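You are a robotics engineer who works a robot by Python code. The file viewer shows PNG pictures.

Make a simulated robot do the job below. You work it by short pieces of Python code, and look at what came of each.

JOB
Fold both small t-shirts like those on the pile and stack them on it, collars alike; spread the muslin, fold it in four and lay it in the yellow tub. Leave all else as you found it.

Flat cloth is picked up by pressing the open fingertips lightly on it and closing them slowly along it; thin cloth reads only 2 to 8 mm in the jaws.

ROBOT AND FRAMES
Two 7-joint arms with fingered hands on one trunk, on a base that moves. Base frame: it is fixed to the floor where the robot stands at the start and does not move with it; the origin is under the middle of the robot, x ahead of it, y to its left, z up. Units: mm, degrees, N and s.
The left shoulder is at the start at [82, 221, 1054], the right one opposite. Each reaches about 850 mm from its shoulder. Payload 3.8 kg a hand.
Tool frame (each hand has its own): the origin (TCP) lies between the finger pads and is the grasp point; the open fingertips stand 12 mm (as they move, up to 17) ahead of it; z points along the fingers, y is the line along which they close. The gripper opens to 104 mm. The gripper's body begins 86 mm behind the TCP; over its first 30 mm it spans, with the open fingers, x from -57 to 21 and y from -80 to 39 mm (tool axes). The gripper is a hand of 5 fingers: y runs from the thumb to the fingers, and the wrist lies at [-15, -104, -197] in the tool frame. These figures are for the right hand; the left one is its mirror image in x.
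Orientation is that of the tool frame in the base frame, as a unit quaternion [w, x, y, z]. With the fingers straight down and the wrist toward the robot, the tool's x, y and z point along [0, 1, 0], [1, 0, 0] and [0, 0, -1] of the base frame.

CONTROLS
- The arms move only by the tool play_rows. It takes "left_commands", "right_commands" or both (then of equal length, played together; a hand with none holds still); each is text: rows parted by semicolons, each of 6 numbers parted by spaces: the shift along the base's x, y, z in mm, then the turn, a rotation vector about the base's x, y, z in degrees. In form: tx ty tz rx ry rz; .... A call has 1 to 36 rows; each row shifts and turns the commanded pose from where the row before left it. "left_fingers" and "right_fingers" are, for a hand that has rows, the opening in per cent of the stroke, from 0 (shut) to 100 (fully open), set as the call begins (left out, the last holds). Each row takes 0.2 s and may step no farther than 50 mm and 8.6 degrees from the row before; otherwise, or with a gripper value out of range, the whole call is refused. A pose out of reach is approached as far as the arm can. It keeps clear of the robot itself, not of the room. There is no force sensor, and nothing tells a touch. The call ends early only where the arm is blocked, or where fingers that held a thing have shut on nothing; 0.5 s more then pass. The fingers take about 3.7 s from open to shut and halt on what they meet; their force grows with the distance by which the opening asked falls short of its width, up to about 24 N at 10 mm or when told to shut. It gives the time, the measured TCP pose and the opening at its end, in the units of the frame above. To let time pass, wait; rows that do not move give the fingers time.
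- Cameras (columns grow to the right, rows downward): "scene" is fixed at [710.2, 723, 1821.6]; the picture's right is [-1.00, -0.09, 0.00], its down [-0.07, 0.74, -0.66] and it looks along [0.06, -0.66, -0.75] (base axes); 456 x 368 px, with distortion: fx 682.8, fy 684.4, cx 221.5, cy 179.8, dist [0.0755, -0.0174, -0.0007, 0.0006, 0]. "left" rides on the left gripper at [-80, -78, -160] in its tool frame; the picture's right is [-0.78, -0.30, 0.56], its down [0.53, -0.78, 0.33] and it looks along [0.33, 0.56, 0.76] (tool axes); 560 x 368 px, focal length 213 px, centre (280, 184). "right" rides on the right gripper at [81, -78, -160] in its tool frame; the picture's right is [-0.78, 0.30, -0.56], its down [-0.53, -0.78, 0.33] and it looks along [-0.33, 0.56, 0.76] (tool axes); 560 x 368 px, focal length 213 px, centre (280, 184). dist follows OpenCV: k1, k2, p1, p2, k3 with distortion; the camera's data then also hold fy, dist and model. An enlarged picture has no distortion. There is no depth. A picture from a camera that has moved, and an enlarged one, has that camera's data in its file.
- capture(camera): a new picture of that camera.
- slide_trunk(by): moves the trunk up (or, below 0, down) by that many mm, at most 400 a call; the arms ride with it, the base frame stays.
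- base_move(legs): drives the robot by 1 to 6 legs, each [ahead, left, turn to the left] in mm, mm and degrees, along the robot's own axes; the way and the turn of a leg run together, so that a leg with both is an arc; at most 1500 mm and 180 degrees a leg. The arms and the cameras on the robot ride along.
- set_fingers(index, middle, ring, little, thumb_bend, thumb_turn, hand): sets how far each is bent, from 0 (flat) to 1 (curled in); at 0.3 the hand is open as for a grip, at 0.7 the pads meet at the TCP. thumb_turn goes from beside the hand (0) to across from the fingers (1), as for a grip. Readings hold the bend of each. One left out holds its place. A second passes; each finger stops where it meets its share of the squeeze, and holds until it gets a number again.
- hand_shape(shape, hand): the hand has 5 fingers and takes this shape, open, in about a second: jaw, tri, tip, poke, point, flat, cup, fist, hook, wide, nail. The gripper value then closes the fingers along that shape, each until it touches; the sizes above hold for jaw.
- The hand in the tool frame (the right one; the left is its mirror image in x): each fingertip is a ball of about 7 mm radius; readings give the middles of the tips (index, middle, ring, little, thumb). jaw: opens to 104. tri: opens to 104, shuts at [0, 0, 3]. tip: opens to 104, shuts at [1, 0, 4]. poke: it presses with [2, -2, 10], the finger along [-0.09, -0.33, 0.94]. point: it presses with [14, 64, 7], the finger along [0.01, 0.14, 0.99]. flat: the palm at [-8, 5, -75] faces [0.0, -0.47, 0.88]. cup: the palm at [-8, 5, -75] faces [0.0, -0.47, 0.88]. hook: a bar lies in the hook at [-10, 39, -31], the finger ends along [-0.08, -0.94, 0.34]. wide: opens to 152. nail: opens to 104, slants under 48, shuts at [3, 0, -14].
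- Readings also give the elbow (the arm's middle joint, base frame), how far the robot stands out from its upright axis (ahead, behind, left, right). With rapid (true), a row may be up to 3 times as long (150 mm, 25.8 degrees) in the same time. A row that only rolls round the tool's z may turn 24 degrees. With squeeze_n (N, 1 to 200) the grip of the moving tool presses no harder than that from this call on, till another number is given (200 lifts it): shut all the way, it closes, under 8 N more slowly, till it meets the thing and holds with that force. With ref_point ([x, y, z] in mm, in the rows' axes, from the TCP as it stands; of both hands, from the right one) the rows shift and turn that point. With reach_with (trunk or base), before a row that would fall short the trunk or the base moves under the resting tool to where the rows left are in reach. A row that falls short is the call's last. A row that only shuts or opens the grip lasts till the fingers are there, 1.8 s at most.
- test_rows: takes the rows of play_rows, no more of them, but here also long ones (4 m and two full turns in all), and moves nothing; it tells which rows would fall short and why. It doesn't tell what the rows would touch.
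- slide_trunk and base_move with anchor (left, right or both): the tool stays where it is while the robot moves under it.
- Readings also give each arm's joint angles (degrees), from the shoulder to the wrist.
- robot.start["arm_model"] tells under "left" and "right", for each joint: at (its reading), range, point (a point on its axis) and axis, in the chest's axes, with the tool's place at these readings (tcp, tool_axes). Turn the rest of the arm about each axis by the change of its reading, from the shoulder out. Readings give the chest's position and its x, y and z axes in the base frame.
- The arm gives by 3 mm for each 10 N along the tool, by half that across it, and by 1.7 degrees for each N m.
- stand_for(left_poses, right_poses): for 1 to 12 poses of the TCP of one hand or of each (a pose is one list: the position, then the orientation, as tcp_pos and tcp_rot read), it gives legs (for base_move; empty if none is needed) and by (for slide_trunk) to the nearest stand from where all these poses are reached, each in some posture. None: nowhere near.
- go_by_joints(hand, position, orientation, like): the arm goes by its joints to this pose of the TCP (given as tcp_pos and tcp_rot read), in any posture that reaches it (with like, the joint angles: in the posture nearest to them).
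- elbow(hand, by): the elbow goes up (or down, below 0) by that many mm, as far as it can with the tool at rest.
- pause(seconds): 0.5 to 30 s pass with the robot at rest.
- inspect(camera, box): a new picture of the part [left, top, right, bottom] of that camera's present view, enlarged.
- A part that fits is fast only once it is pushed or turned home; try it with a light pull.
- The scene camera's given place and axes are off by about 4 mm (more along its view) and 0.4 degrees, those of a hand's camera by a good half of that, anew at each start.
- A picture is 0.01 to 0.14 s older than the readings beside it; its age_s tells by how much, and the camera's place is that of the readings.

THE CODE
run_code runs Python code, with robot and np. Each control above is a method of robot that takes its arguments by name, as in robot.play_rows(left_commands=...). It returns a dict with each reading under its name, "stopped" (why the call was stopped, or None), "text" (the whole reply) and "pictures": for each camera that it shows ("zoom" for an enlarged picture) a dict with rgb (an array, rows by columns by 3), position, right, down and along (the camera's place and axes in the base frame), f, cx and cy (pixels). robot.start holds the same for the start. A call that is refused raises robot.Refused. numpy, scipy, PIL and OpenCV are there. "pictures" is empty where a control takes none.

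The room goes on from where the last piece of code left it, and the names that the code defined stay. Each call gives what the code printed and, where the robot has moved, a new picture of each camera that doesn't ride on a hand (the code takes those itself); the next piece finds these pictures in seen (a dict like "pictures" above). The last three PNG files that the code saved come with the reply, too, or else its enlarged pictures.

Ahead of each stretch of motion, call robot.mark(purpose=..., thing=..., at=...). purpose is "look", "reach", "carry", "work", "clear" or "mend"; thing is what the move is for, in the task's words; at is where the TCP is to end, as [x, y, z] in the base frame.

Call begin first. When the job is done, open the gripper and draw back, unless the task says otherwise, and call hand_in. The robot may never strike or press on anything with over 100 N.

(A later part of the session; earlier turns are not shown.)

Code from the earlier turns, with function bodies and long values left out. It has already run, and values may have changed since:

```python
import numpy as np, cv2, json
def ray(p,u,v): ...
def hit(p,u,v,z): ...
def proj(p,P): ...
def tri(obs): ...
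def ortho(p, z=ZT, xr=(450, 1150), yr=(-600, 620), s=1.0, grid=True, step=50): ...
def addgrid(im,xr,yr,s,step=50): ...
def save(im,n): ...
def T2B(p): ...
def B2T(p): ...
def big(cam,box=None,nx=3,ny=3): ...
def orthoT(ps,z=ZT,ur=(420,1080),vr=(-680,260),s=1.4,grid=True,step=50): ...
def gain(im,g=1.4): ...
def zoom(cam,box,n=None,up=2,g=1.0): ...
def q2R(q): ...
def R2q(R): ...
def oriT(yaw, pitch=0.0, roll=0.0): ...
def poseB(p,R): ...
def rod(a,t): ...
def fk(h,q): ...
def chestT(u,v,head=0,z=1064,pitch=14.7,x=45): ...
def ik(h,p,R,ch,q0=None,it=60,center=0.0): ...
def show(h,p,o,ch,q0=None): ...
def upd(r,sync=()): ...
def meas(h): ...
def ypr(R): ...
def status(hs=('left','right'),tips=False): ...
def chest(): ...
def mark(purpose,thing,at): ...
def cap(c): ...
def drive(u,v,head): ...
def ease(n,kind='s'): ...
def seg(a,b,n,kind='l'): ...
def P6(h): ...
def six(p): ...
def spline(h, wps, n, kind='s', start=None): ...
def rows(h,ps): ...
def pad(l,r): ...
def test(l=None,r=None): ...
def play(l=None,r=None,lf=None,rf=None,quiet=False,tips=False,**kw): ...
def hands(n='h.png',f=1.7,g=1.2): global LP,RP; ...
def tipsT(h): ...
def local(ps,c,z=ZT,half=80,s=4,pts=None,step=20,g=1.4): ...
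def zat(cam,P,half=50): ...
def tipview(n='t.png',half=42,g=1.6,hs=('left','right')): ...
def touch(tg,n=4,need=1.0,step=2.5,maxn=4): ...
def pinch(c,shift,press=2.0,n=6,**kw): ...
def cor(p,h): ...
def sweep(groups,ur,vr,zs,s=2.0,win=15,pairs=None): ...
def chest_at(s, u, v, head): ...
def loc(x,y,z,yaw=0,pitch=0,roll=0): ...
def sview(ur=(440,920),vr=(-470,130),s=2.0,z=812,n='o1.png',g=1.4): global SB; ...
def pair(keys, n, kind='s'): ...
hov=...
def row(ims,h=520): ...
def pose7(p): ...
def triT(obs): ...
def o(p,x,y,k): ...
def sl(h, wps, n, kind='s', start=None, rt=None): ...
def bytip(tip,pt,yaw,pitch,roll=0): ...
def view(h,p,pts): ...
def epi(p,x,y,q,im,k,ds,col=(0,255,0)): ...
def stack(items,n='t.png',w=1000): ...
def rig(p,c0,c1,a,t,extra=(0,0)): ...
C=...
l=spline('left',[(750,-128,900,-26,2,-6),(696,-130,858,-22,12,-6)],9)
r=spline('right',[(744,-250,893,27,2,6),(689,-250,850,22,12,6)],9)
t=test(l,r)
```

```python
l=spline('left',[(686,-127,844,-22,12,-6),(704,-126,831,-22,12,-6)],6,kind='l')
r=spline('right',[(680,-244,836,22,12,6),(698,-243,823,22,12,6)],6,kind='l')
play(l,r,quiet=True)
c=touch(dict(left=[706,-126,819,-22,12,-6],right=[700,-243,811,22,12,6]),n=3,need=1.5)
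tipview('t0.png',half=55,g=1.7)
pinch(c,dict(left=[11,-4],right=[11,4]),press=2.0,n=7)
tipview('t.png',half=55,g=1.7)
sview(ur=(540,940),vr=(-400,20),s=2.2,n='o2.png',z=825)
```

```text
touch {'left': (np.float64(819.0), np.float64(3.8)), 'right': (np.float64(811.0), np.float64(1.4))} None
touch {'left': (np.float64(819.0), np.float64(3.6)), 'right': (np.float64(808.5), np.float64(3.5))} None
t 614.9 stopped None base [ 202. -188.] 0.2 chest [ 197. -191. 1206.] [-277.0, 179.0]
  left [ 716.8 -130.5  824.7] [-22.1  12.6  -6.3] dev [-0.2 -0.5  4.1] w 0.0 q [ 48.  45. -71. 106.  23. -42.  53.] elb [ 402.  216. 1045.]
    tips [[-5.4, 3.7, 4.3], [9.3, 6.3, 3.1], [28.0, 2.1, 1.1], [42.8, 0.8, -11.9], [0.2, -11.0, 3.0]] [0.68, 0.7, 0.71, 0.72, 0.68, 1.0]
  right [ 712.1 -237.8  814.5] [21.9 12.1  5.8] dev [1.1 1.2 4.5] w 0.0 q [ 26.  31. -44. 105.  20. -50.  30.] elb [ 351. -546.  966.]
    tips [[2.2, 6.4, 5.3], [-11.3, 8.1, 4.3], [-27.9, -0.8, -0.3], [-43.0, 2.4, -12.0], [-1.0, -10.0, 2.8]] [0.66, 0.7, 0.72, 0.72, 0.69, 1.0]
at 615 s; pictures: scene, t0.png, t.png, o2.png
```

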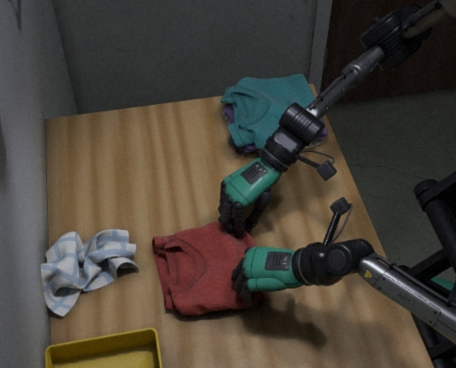

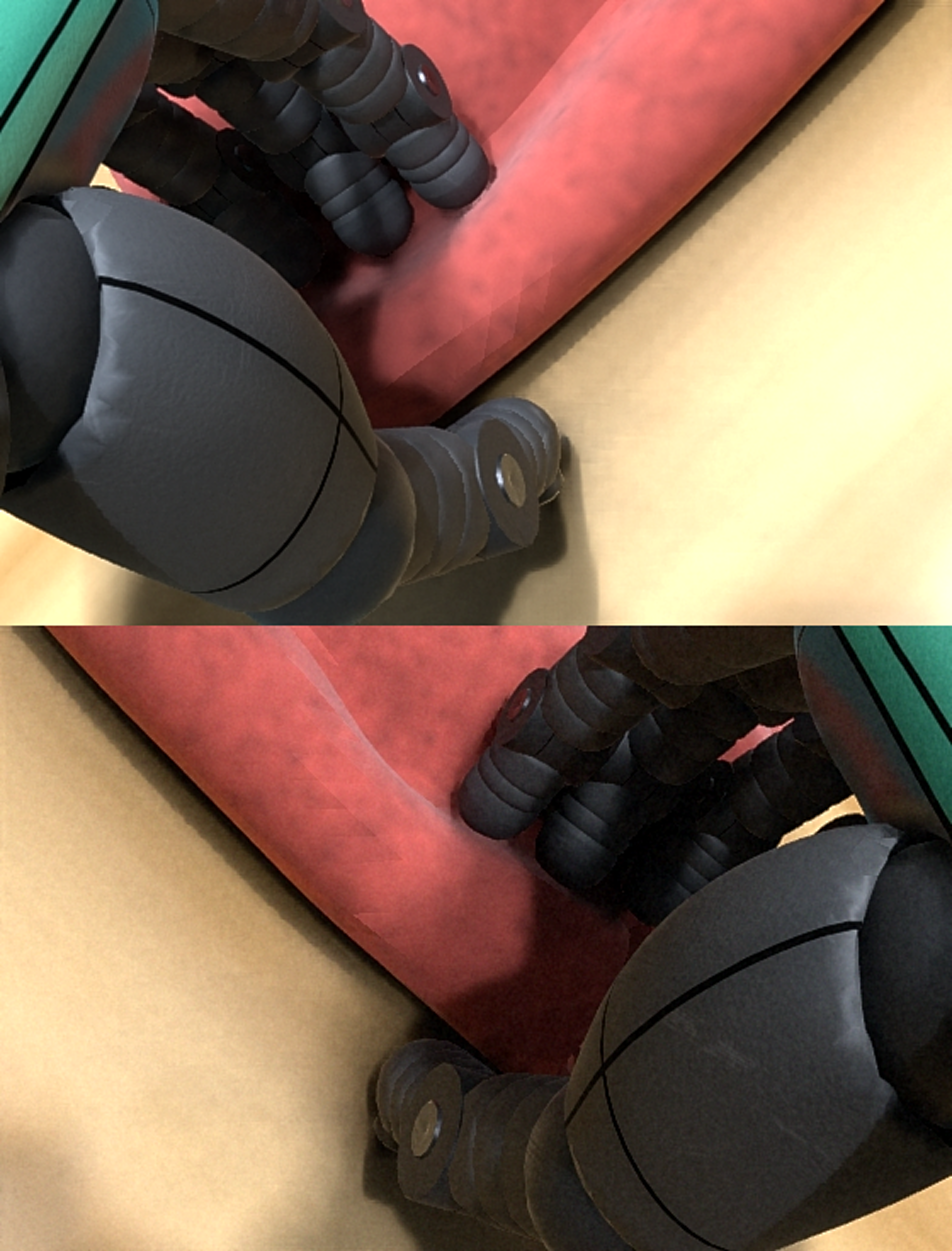

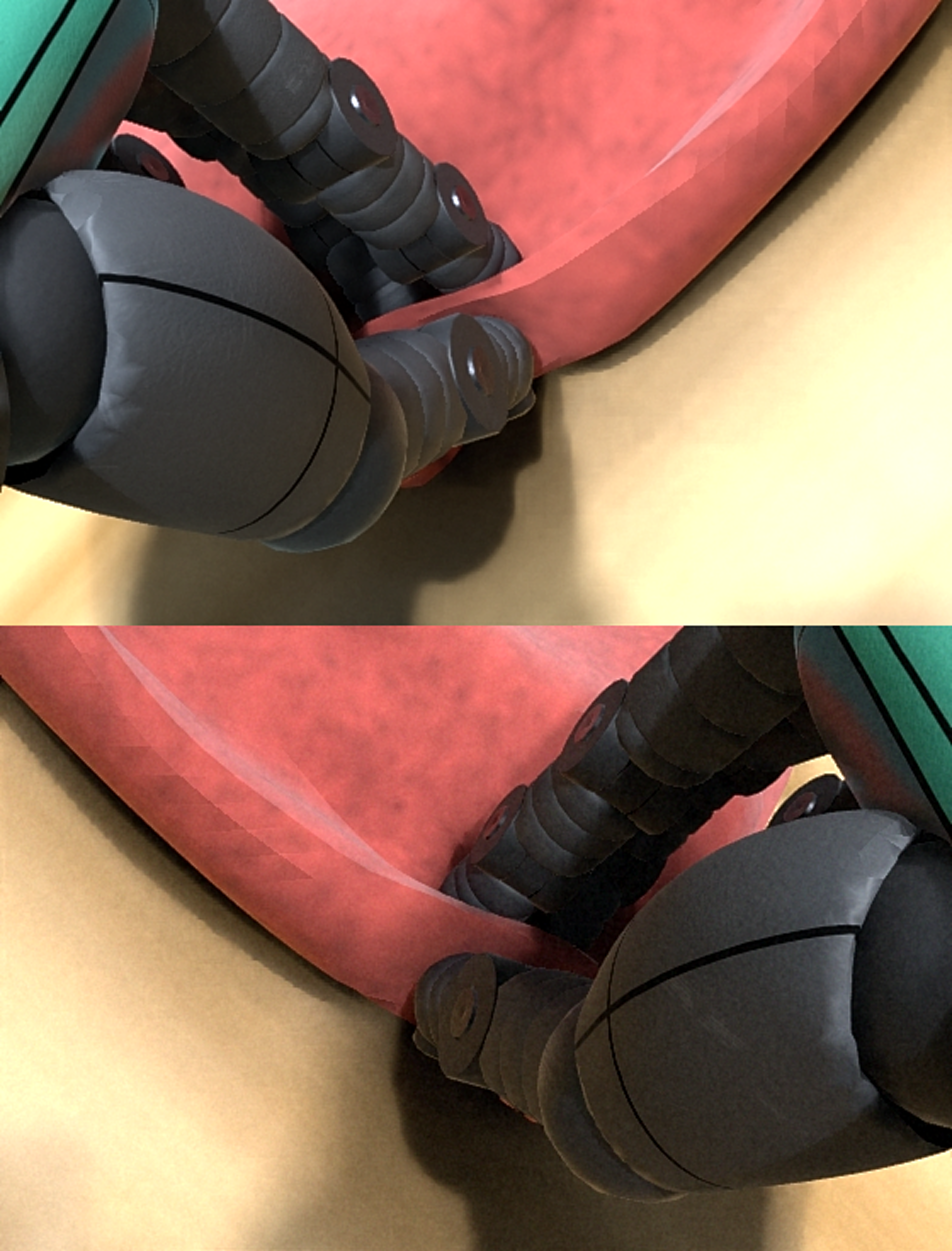

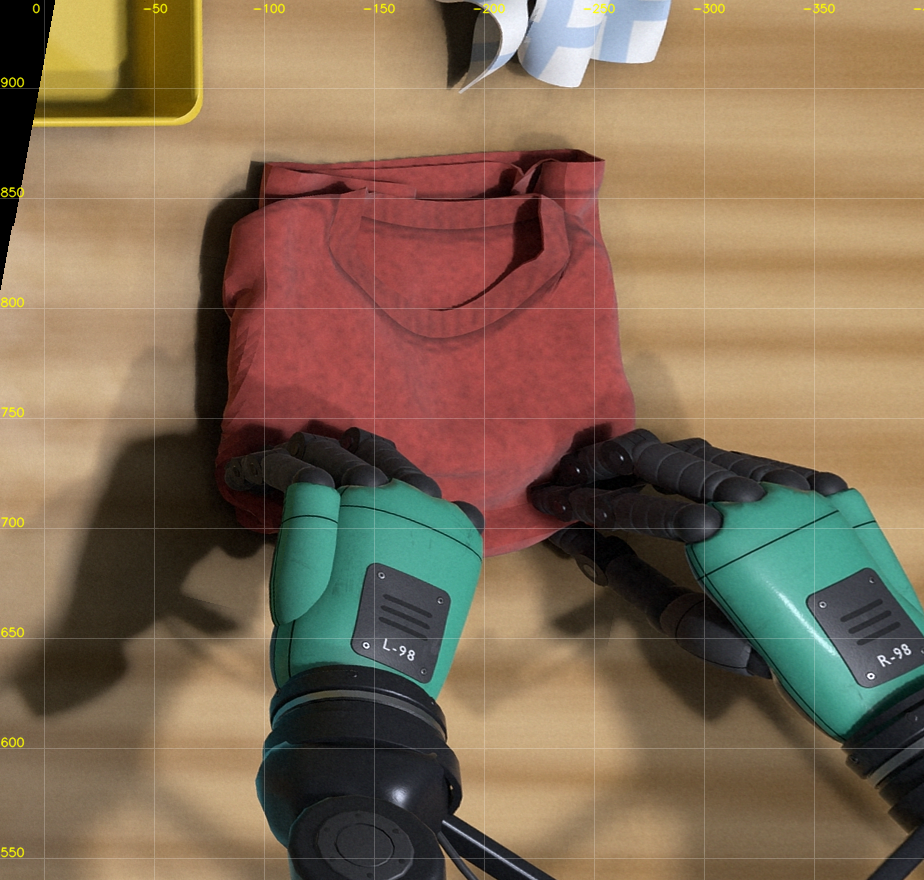

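```python
l=spline('left',[(728,-128,870,-22,12,-6),(758,-126,955,-22,8,-6),(752,-126,1085,-22,8,-6)],18)
r=spline('right',[(722,-240,862,22,12,6),(752,-243,947,22,8,6),(746,-243,1077,22,8,6)],18)
t=test(l,r)
if t['text'].startswith('every'):
    mark('carry','red t-shirt to the pile',[520,-517,900])
    play(l,r,tips=True)
    hands('h.png')
    C=zat('scene',[750,-185,990],70); stack([(C,1.8)],'t1.png',1000)
    print(drive(135,-520,0))
```

```text
left 18 max step 18.7 mm 1.2 deg
right 18 max step 18.9 mm 1.2 deg
every row is in reach
left fingertips at the last pose, as now bent (base frame): [[763.0, 78.0, 1082.0], [766.0, 92.0, 1082.0], [764.0, 111.0, 1082.0], [764.0, 127.0, 1093.0], [748.0, 84.0, 1081.0]]
right fingertips at the last pose, as now bent (base frame): [[789.0, -23.0, 1075.0], [798.0, -33.0, 1075.0], [802.0, -52.0, 1076.0], [813.0, -64.0, 1086.0], [778.0, -36.0, 1074.0]]
t 619.0 stopped None base [ 202. -188.] 0.2 chest [ 199. -191. 1206.] [-277.0, 179.0]
  left [ 752.6 -126.  1085.5] [-22.1   8.   -5.9] dev [0.6 0.  0.5] w 0.0 q [ 79.  43. -61. 107.  60. -71.  39.] elb [ 465.  209. 1153.]
    tips [[-4.8, 4.4, 3.7], [9.3, 6.3, 3.1], [28.6, 0.2, 1.1], [42.8, 0.8, -11.9], [0.2, -11.0, 3.0]] [0.68, 0.71, 0.71, 0.72, 0.68, 1.0]
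  right [ 747.5 -242.5 1077.4] [22.   7.9  6.1] dev [1.5 0.5 0.4] w 0.0 q [ 57.  25. -35. 108.  42. -88.  28.] elb [ 468. -520. 1055.]
    tips [[2.2, 6.4, 5.3], [-10.7, 7.9, 3.9], [-27.9, -0.8, -0.3], [-43.0, 2.4, -12.0], [-1.0, -10.0, 2.8]] [0.66, 0.7, 0.72, 0.72, 0.69, 1.0]
[-67.33148814991935, -331.94956863614925, -0.1999999999999993]
at 620 s; pictures: scene, h.png, t1.png
```

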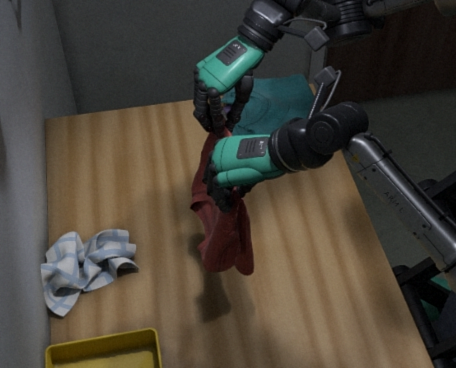

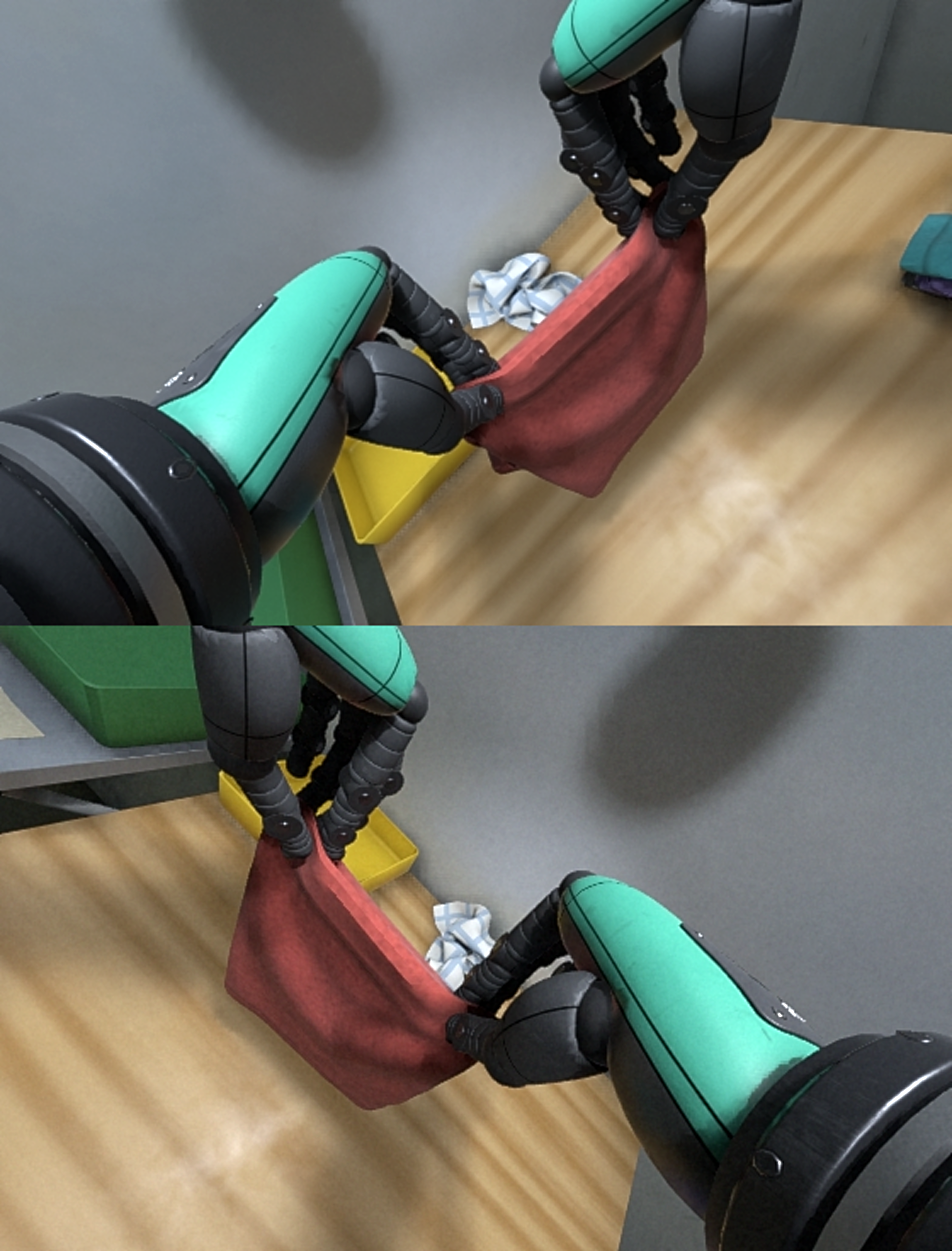

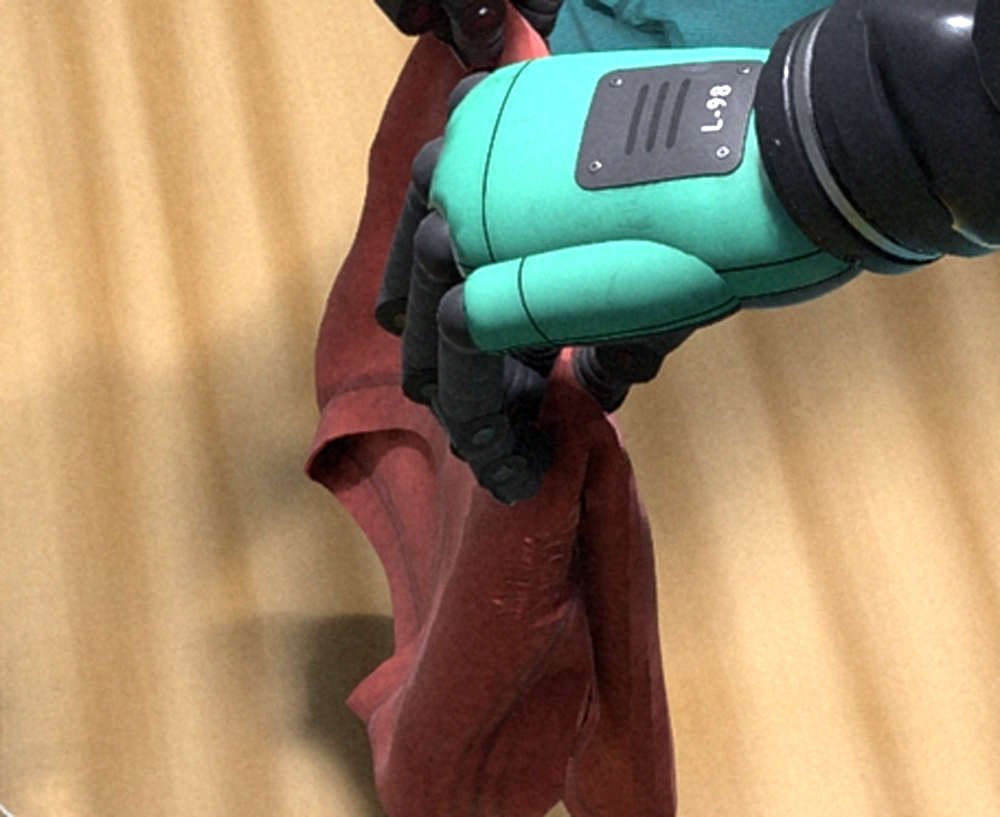

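```python
print(triT([o(LP,595,495,1.7),o(RP,226,364,1.7)]))
print(triT([o(LP,703,357,1.7),o(RP,372,482,1.7)]))
leg=drive(135,-520,0)
res=robot.base_move(legs=[leg]); upd(res,('left','right')); status()
hands('h.png')
C=zat('scene',[640,-517,930],70); stack([(C,1.8)],'t1.png',1000)
```

```text
(array([ 719. , -108.3,  901.9]), [6.3, 6.3])
(array([ 742.1, -264.5,  876.3]), [1.6, 1.6])
t 622.9 stopped None base [ 140. -515.] -0.6 chest [ 132. -515. 1206.] [-278.0, 179.0]
  left [ 686.  -456.  1085.1] [-22.7   8.   -6.2] dev [0. 0. 0.] w 0.0 q [ 79.  43. -61. 107.  61. -71.  39.] elb [ 402. -117. 1152.]
  right [ 679.8 -571.5 1077.6] [21.4  7.9  6.1] dev [0. 0. 0.] w 0.0 q [ 57.  25. -35. 108.  42. -88.  28.] elb [ 398. -846. 1055.]
at 624 s; pictures: scene, h.png, t1.png
```

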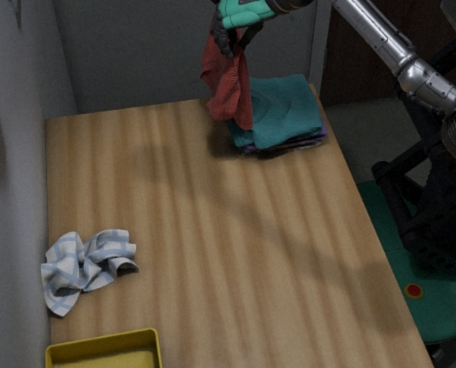

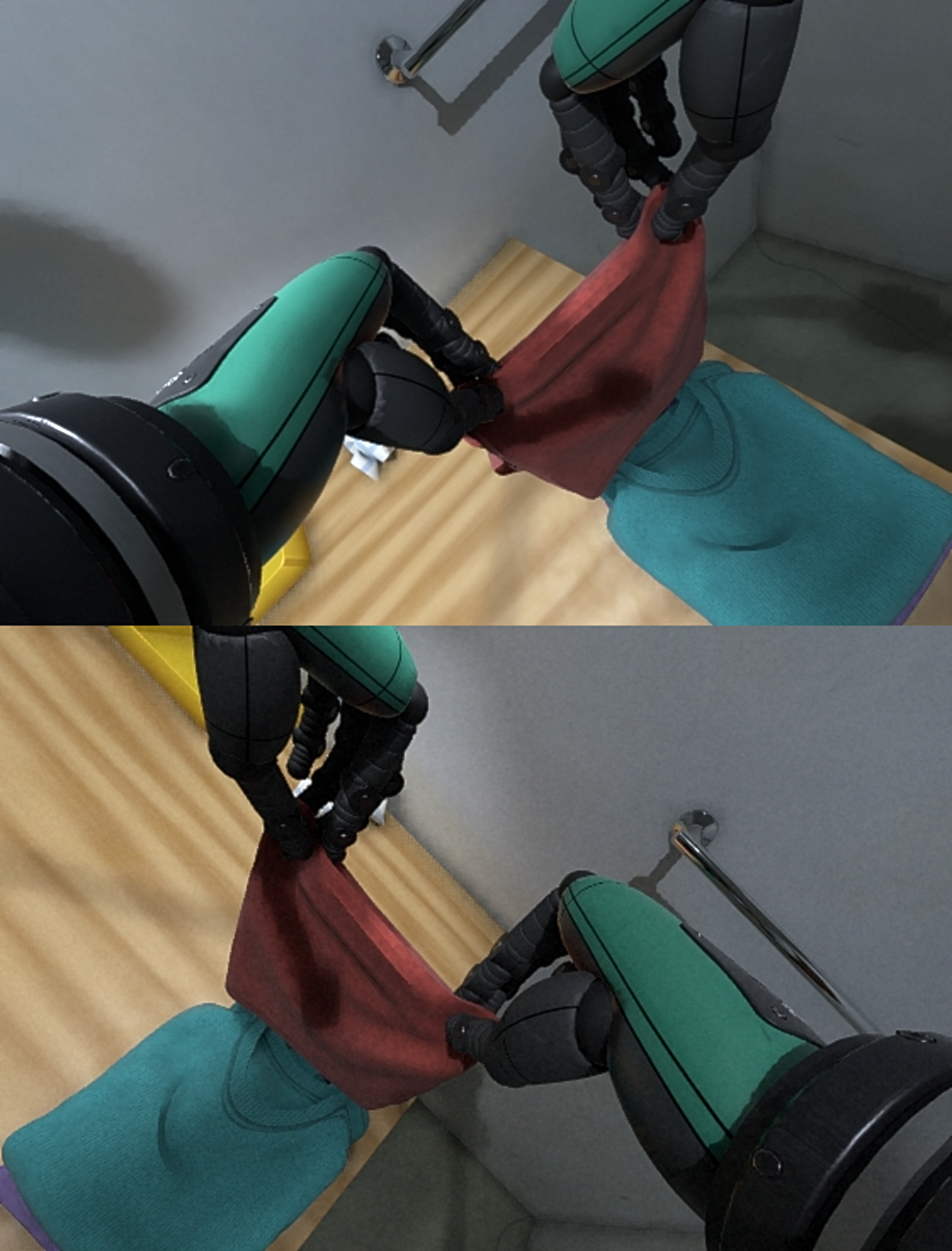

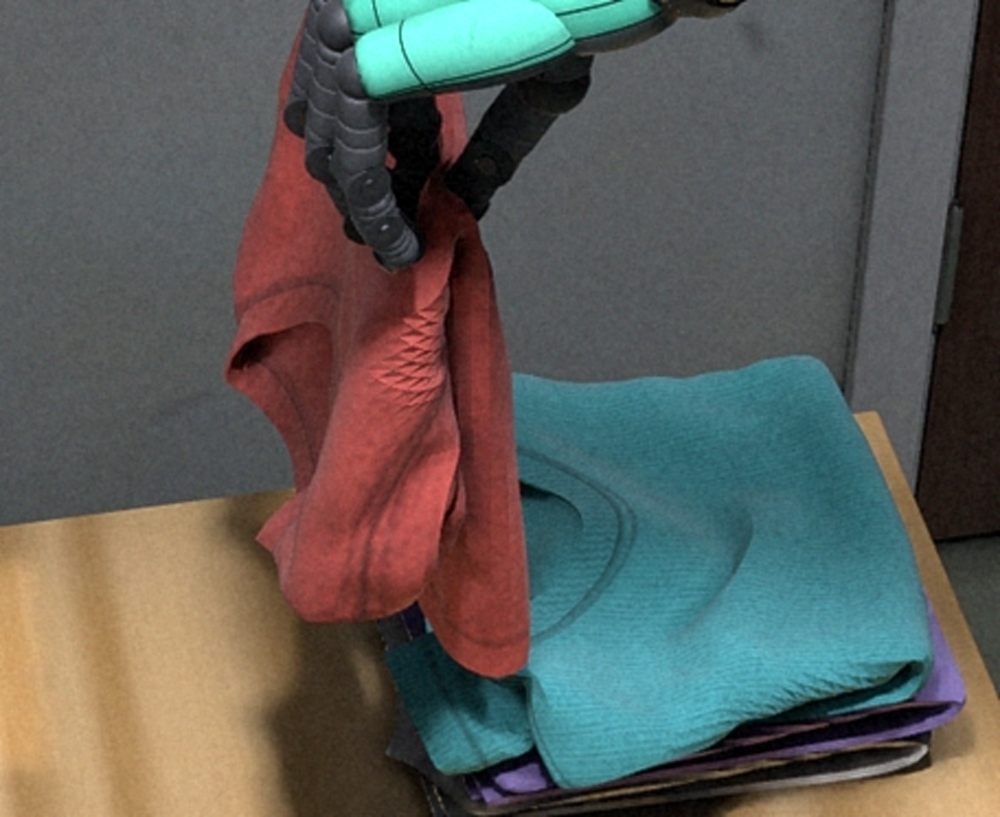

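```python
W=[(706,1066,8),(702,1046,8),(668,1040,8),(625,1031,9),(562,987,11),(531,936,13),(523,898,14)]
l=spline('left',[(u+3,-457,z+4,-22,p,-6) for u,z,p in W],26)
r=spline('right',[(u-3,-574,z-4,22,p,6) for u,z,p in W],26)
t=test(l,r)
if t['text'].startswith('every'):
    k=int(np.argmin([abs(p[0]-600) for p in l]))+1
    play(l[:k],r[:k])
    hands('h.png')
    C=zat('scene',[620,-517,920],60); stack([(C,1.8)],'t1.png',1000)
```

```text
left 26 max step 15.2 mm 0.5 deg
right 26 max step 15.3 mm 0.5 deg
every row is in reach
left fingertips at the last pose, as now bent (base frame): [[634.0, -302.0, 900.0], [638.0, -287.0, 899.0], [635.0, -268.0, 898.0], [635.0, -252.0, 910.0], [620.0, -295.0, 896.0]]
right fingertips at the last pose, as now bent (base frame): [[660.0, -403.0, 892.0], [668.0, -413.0, 892.0], [673.0, -432.0, 892.0], [683.0, -445.0, 903.0], [650.0, -415.0, 890.0]]
t 627.0 stopped None base [ 140. -515.] -0.6 chest [ 131. -514. 1206.] [-278.0, 179.0]
  left [ 605.6 -456.3 1025. ] [-21.7   9.6  -6. ] dev [-0.4  0.7  0.2] w 0.0 q [ 69.  52. -64. 127.  49. -69.  53.] elb [ 361.  -80. 1127.]
  right [ 599.6 -572.2 1016.8] [21.9  9.4  6.2] dev [-0.7  1.8 -0.2] w 0.0 q [ 40.  33. -35. 128.  36. -85.  34.] elb [ 334. -883. 1011.]
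at 627 s; pictures: scene, h.png, t1.png
```

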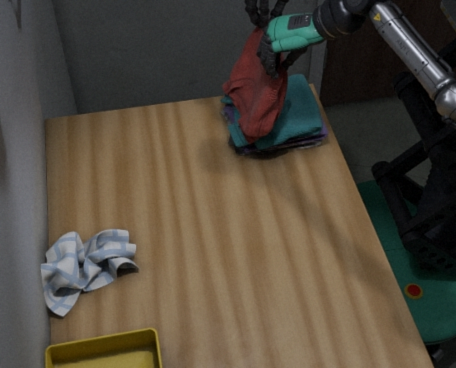

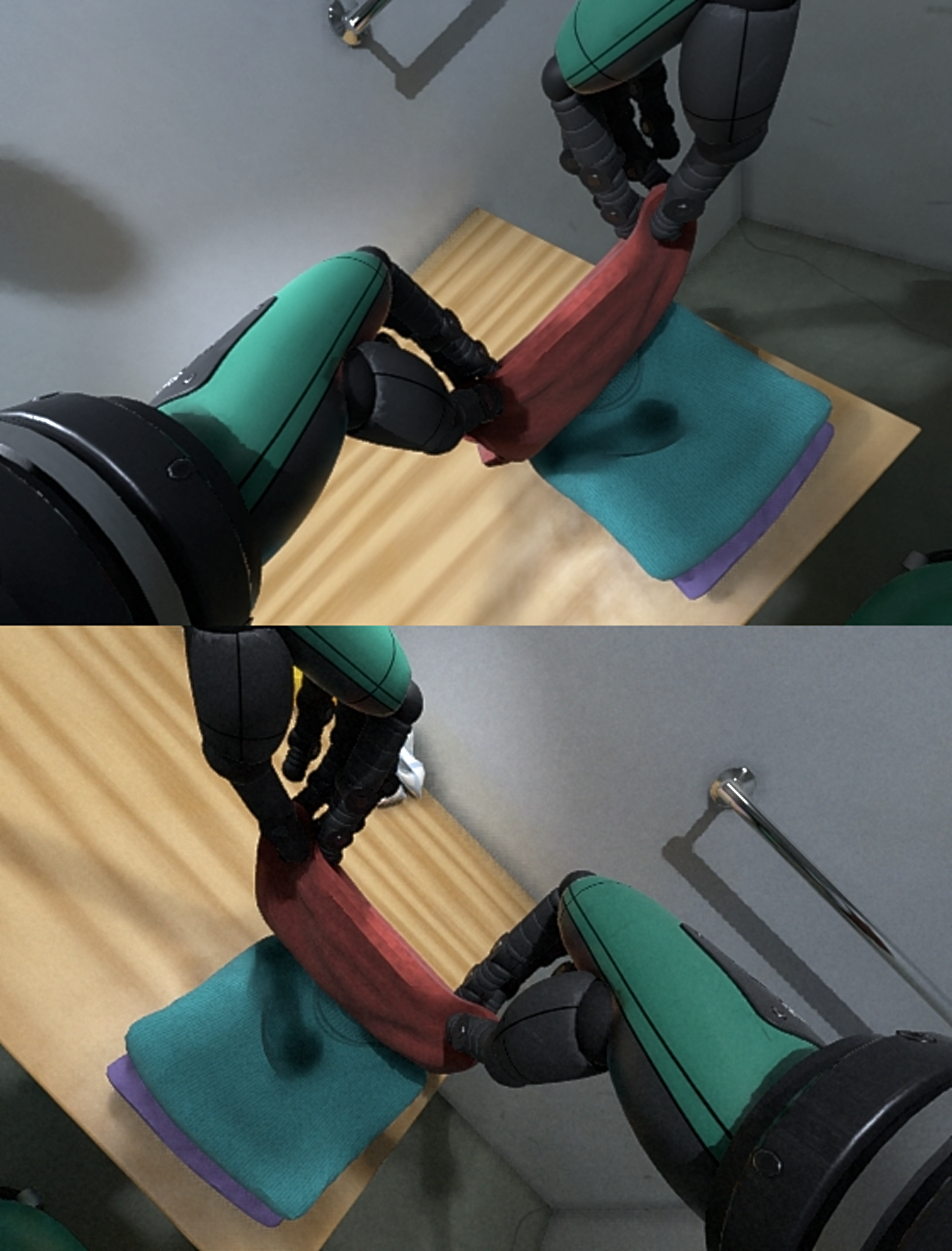

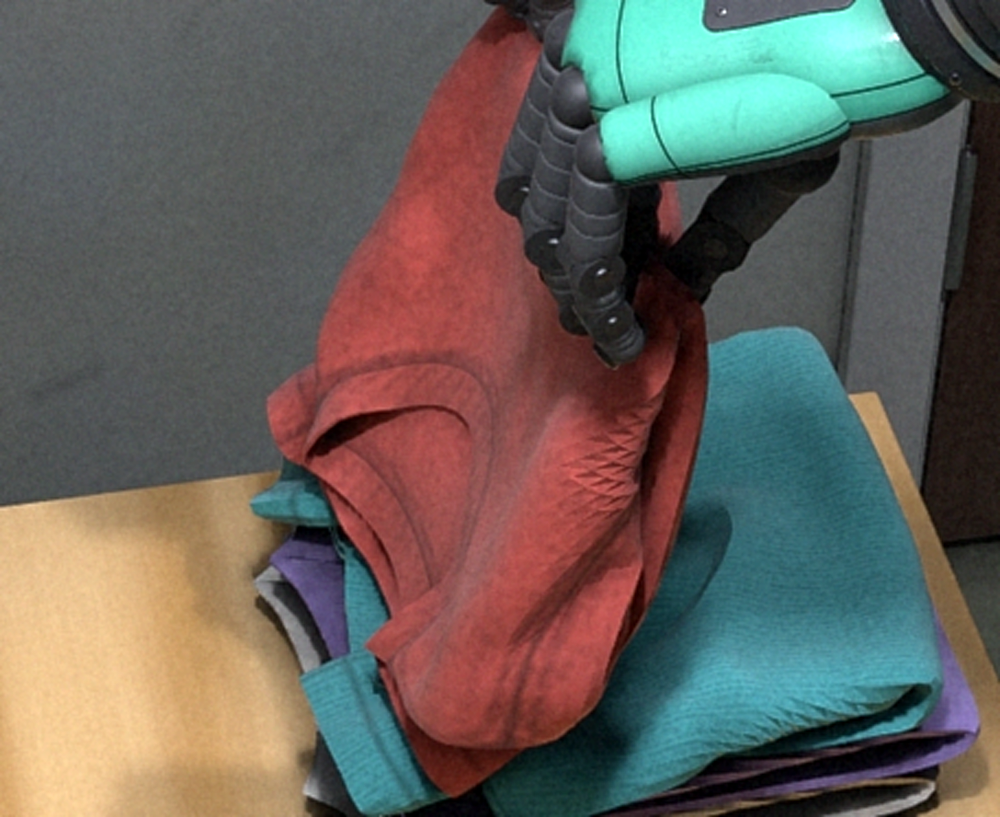

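```python
play(l[k:],r[k:])
hands('h.png')
C=zat('scene',[590,-517,880],55); stack([(C,1.8)],'t1.png',1000)
```

```text
t 630.9 stopped None base [ 140. -515.] -0.6 chest [ 131. -514. 1206.] [-278.0, 179.0]
  left [ 525.5 -455.8  901.6] [-22.2  14.1  -6. ] dev [-0.5  1.2 -0.4] w 0.0 q [ 49.  60. -75. 139.  13. -58.  68.] elb [ 298.  -55. 1086.]
  right [ 519.2 -572.5  895.1] [22.1 14.1  6.1] dev [-0.8  1.5  1.1] w 0.0 q [ 12.  45. -41. 138.  12. -62.  42.] elb [ 217. -930.  989.]
at 631 s; pictures: scene, h.png, t1.png
```

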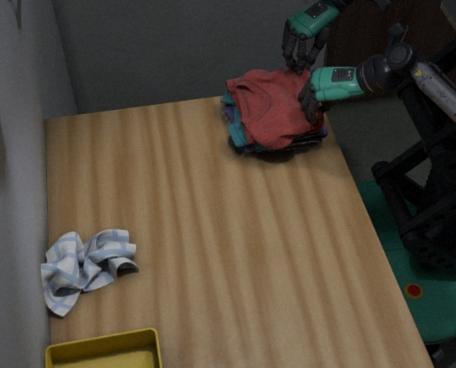

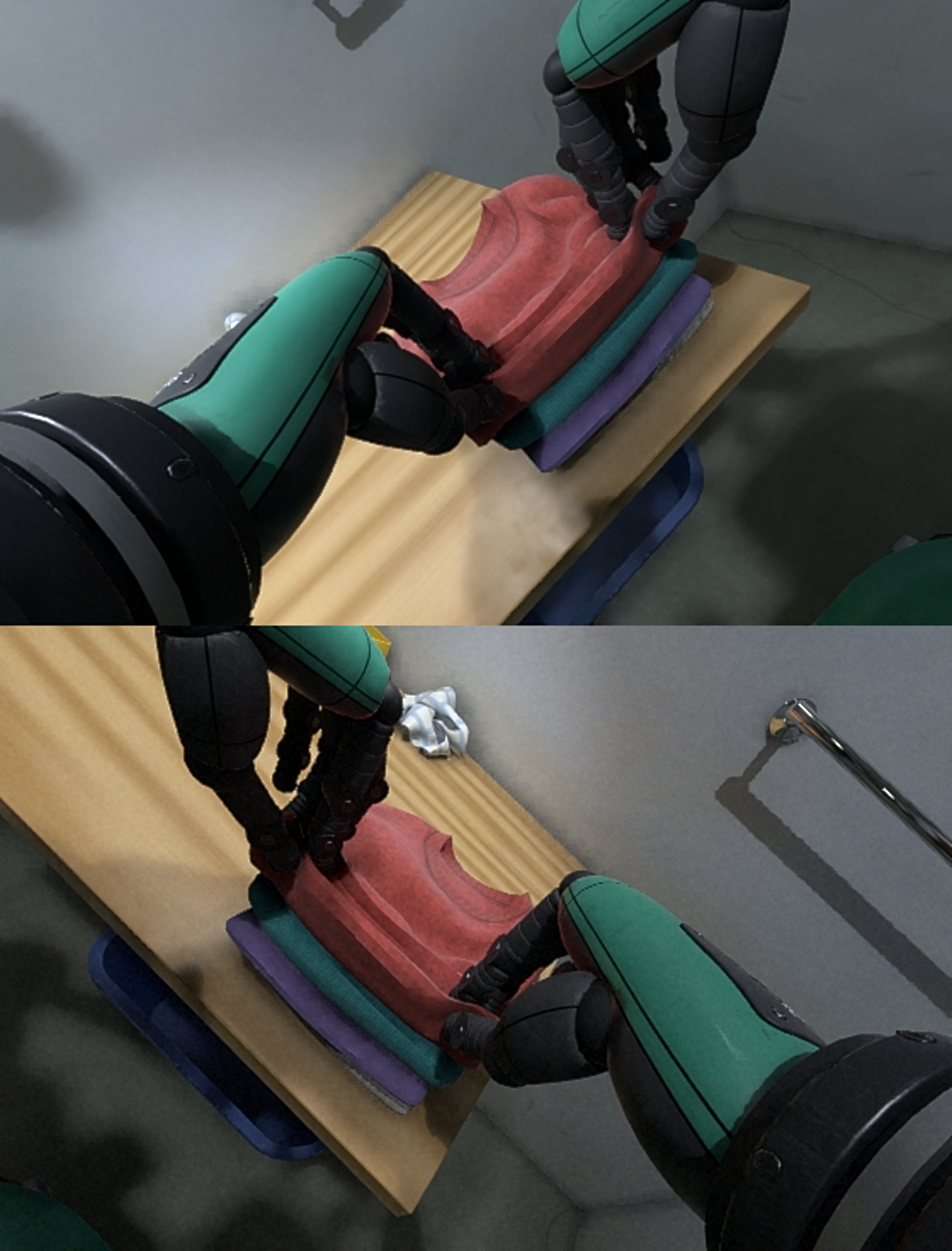

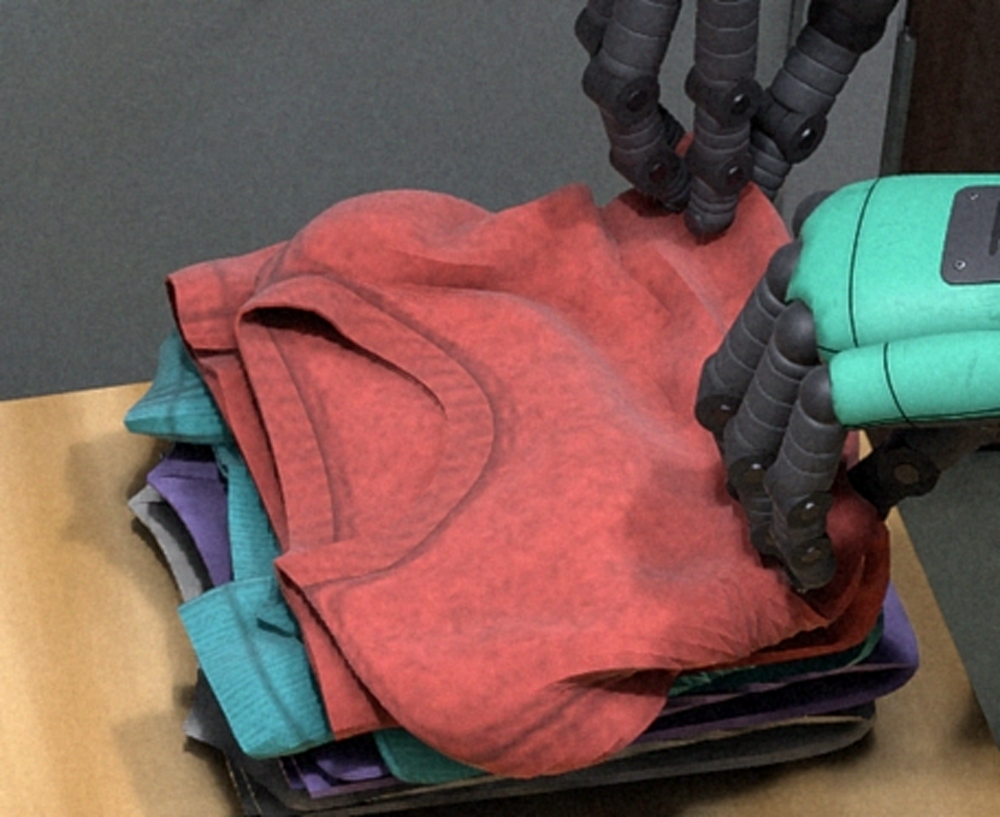

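```python
l=seg(P6('left'),(517,-457,899,-22,14,-6),4,'s'); r=seg(P6('right'),(511,-574,891,22,14,6),4,'s')
play(l,r,quiet=True)
mark('clear','red t-shirt on the pile',[505,-517,960])
l=seg(P6('left'),(511,-455,903,-22,12,-6),5)+spline('left',[(508,-452,925,-22,8,-6),(512,-446,962,-22,4,-6)],6,start=(511,-455,903,-22,12,-6))
r=seg(P6('right'),(505,-576,895,22,12,6),5)+spline('right',[(502,-579,917,22,8,6),(506,-585,955,22,4,6)],6,start=(505,-576,895,22,12,6))
t=test(l,r)
if t['text'].startswith('every'):
    play(l,r,lf=30,rf=30)
    hands('h.png')
    C=zat('scene',[590,-517,880],55); stack([(C,1.8)],'t1.png',1000)
    A=zat('left',[590,-517,885],110); B=zat('right',[590,-517,885],110); stack([(A,1.6),(B,1.6)],'t2.png',900)
```

```text
left 11 max step 12.2 mm 1.9 deg
right 11 max step 12.4 mm 1.9 deg
every row is in reach
left fingertips at the last pose, as now bent (base frame): [[617.0, -295.0, 959.0], [621.0, -280.0, 958.0], [618.0, -261.0, 958.0], [620.0, -245.0, 969.0], [603.0, -288.0, 958.0]]
right fingertips at the last pose, as now bent (base frame): [[647.0, -417.0, 952.0], [657.0, -428.0, 951.0], [662.0, -446.0, 953.0], [673.0, -458.0, 963.0], [637.0, -430.0, 952.0]]
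t 634.7 stopped None base [ 140. -515.] -0.6 chest [ 132. -514. 1206.] [-278.0, 179.0]
  left [ 511.5 -444.6  961.9] [-21.9   4.   -6. ] dev [-0.5  1.4 -0.1] w 31.4 q [ 59.  60. -67. 142.  41. -71.  61.] elb [ 319.  -55. 1113.]
  right [ 504.9 -583.5  955.8] [21.8  4.1  6.1] dev [-1.1  1.5  0.8] w 31.6 q [ 24.  42. -36. 142.  31. -85.  40.] elb [ 266. -919.  995.]
at 635 s; pictures: scene, h.png, t1.png, t2.png
```

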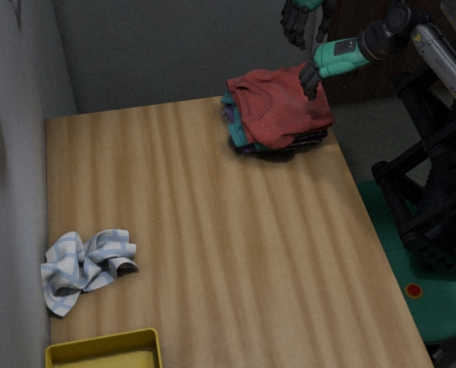

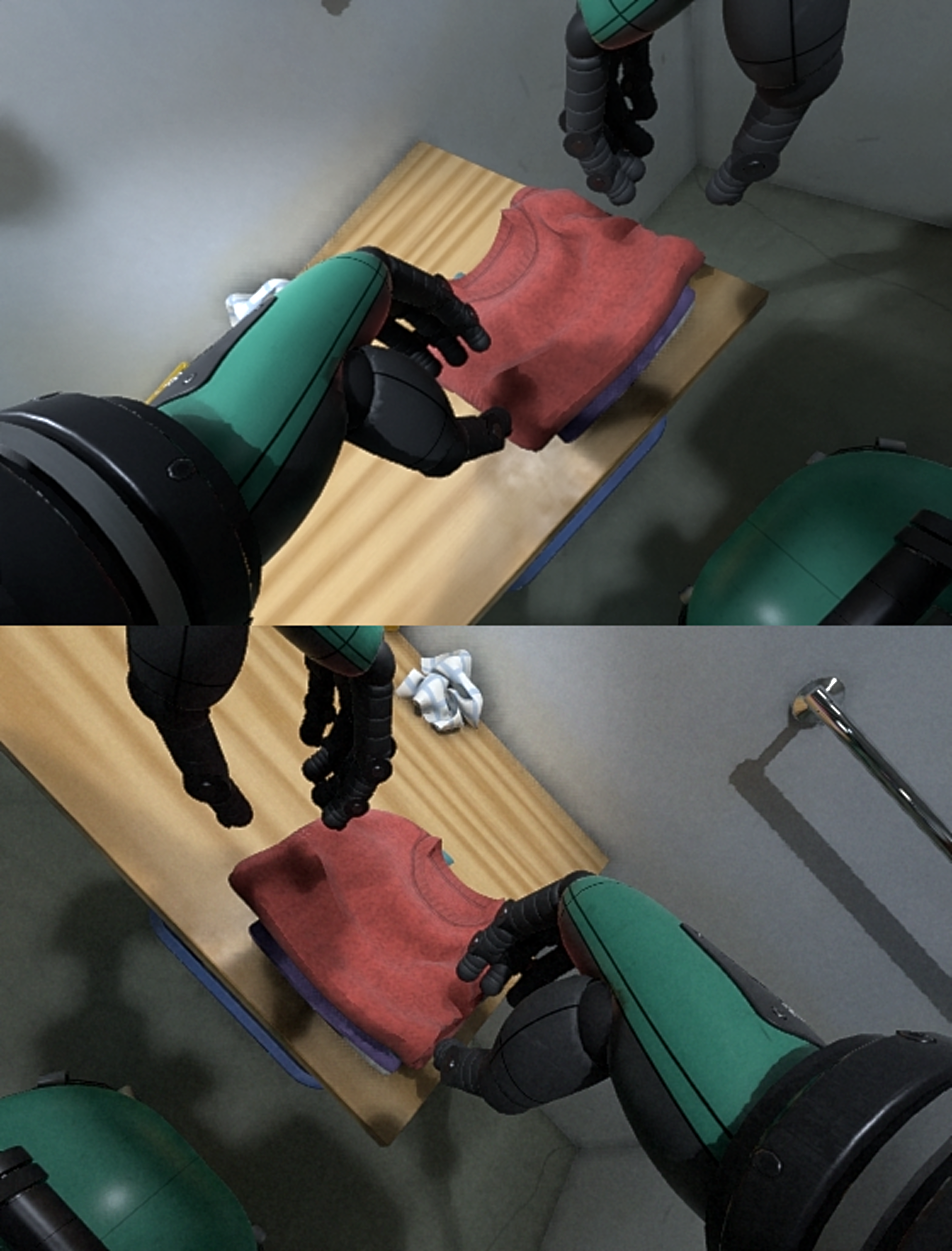

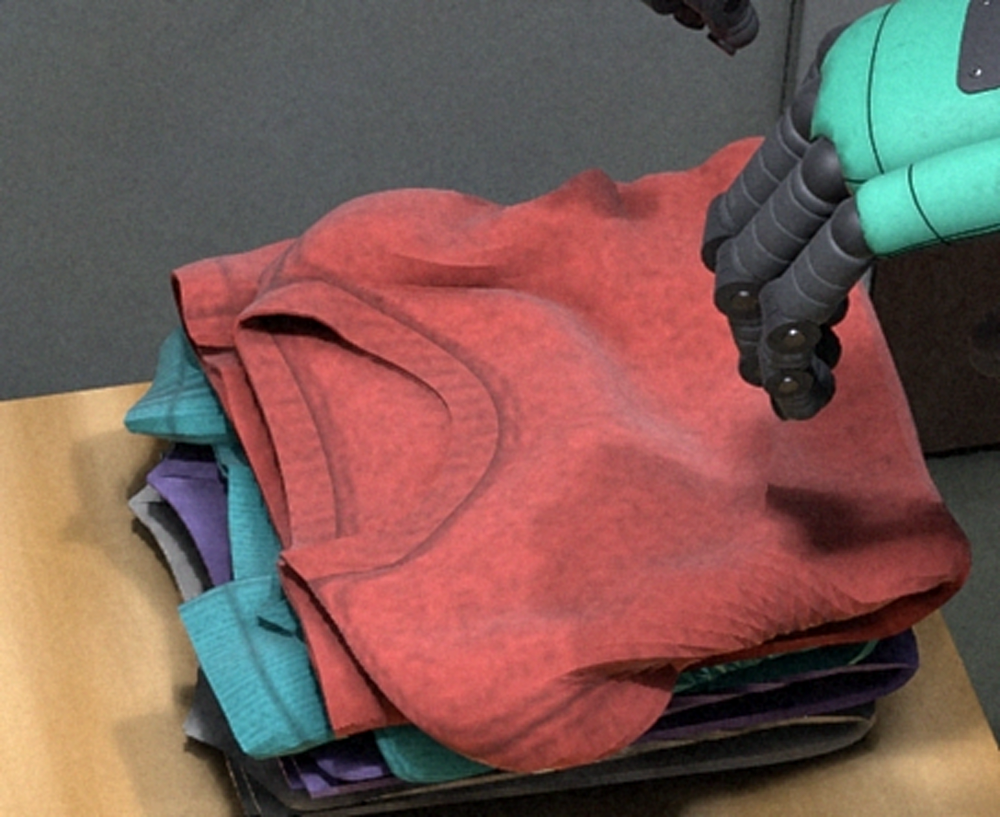

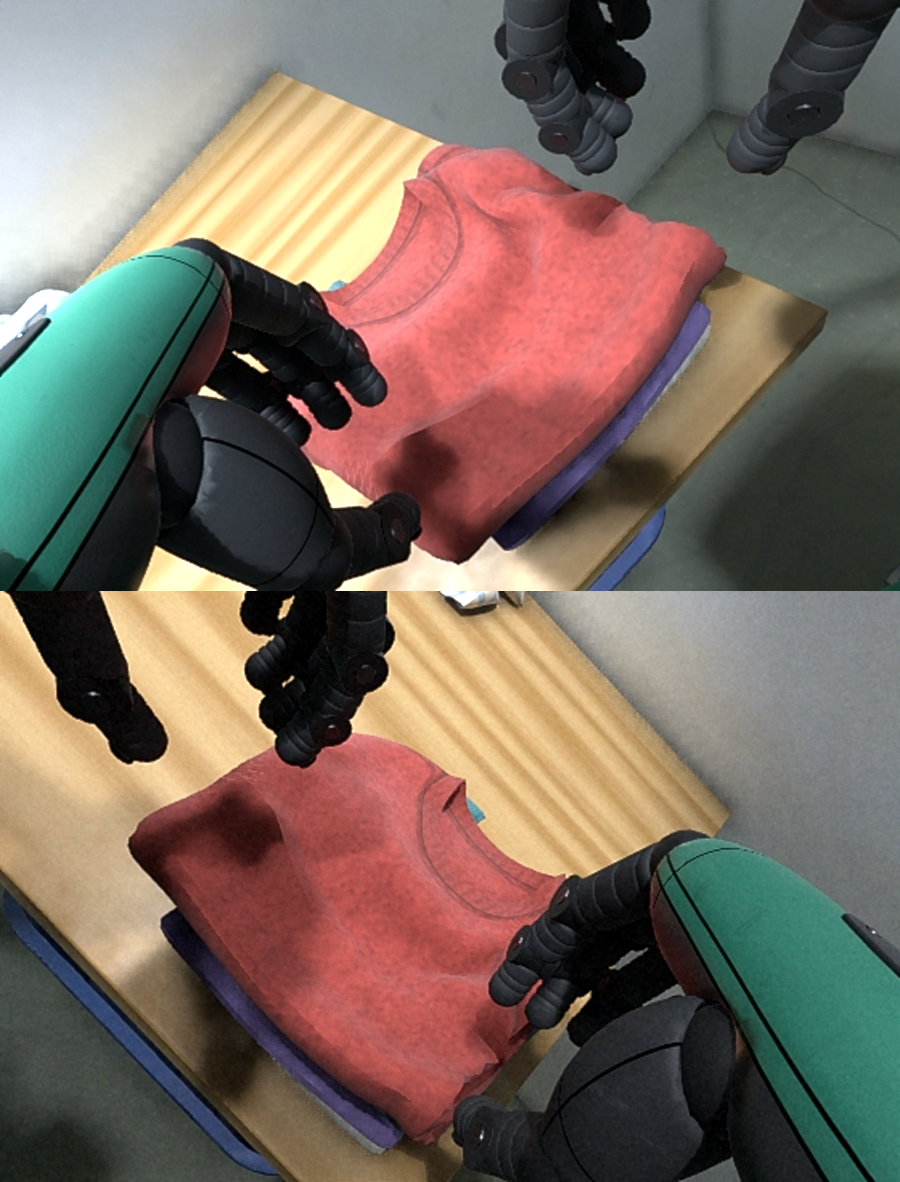

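```python
sA=900/560; sC=1000/456
print('fold L',triT([o(A,460,558,sA),o(B,133,254,sA),o(C,965,560,sC)]))
print('fold R',triT([o(A,722,262,sA),o(B,425,549,sA)]))
print('collar R',triT([o(A,404,182,sA),o(B,563,285,sA),o(C,238,322,sC)]))
print('collar L',triT([o(B,464,187,sA),o(C,281,557,sC)]))
print('purple L',triT([o(A,506,545,sA),o(B,163,330,sA),o(C,915,655,sC)]))
print('purple R',triT([o(A,708,308,sA),o(B,393,553,sA)]))
im1=local([LP,A],[580,-517],885,half=150,s=2.2,step=50); im2=local([RP,B],[580,-517],885,half=150,s=2.2,step=50); im3=local([cap('scene'),C],[580,-517],885,half=150,s=2.2,step=50)
save(np.hstack([im1,im2,im3]),'o1.png')
```

```text
fold L (array([ 486.2, -428.7,  889.5]), [6.8, 4.4, 2.8])
fold R (array([ 495.9, -595.9,  879.5]), [3.8, 3.8])
collar R (array([ 658.8, -551.6,  895.7]), [6.6, 5.8, 1.1])
collar L (array([ 661.8, -466.5,  881.9]), [2.1, 2.1])
purple L (array([ 491. , -441.6,  842.1]), [7.8, 5.2, 3.1])
purple R (array([ 499.5, -591.7,  841.2]), [4.9, 4.9])
at 635 s; pictures: o1.png
```

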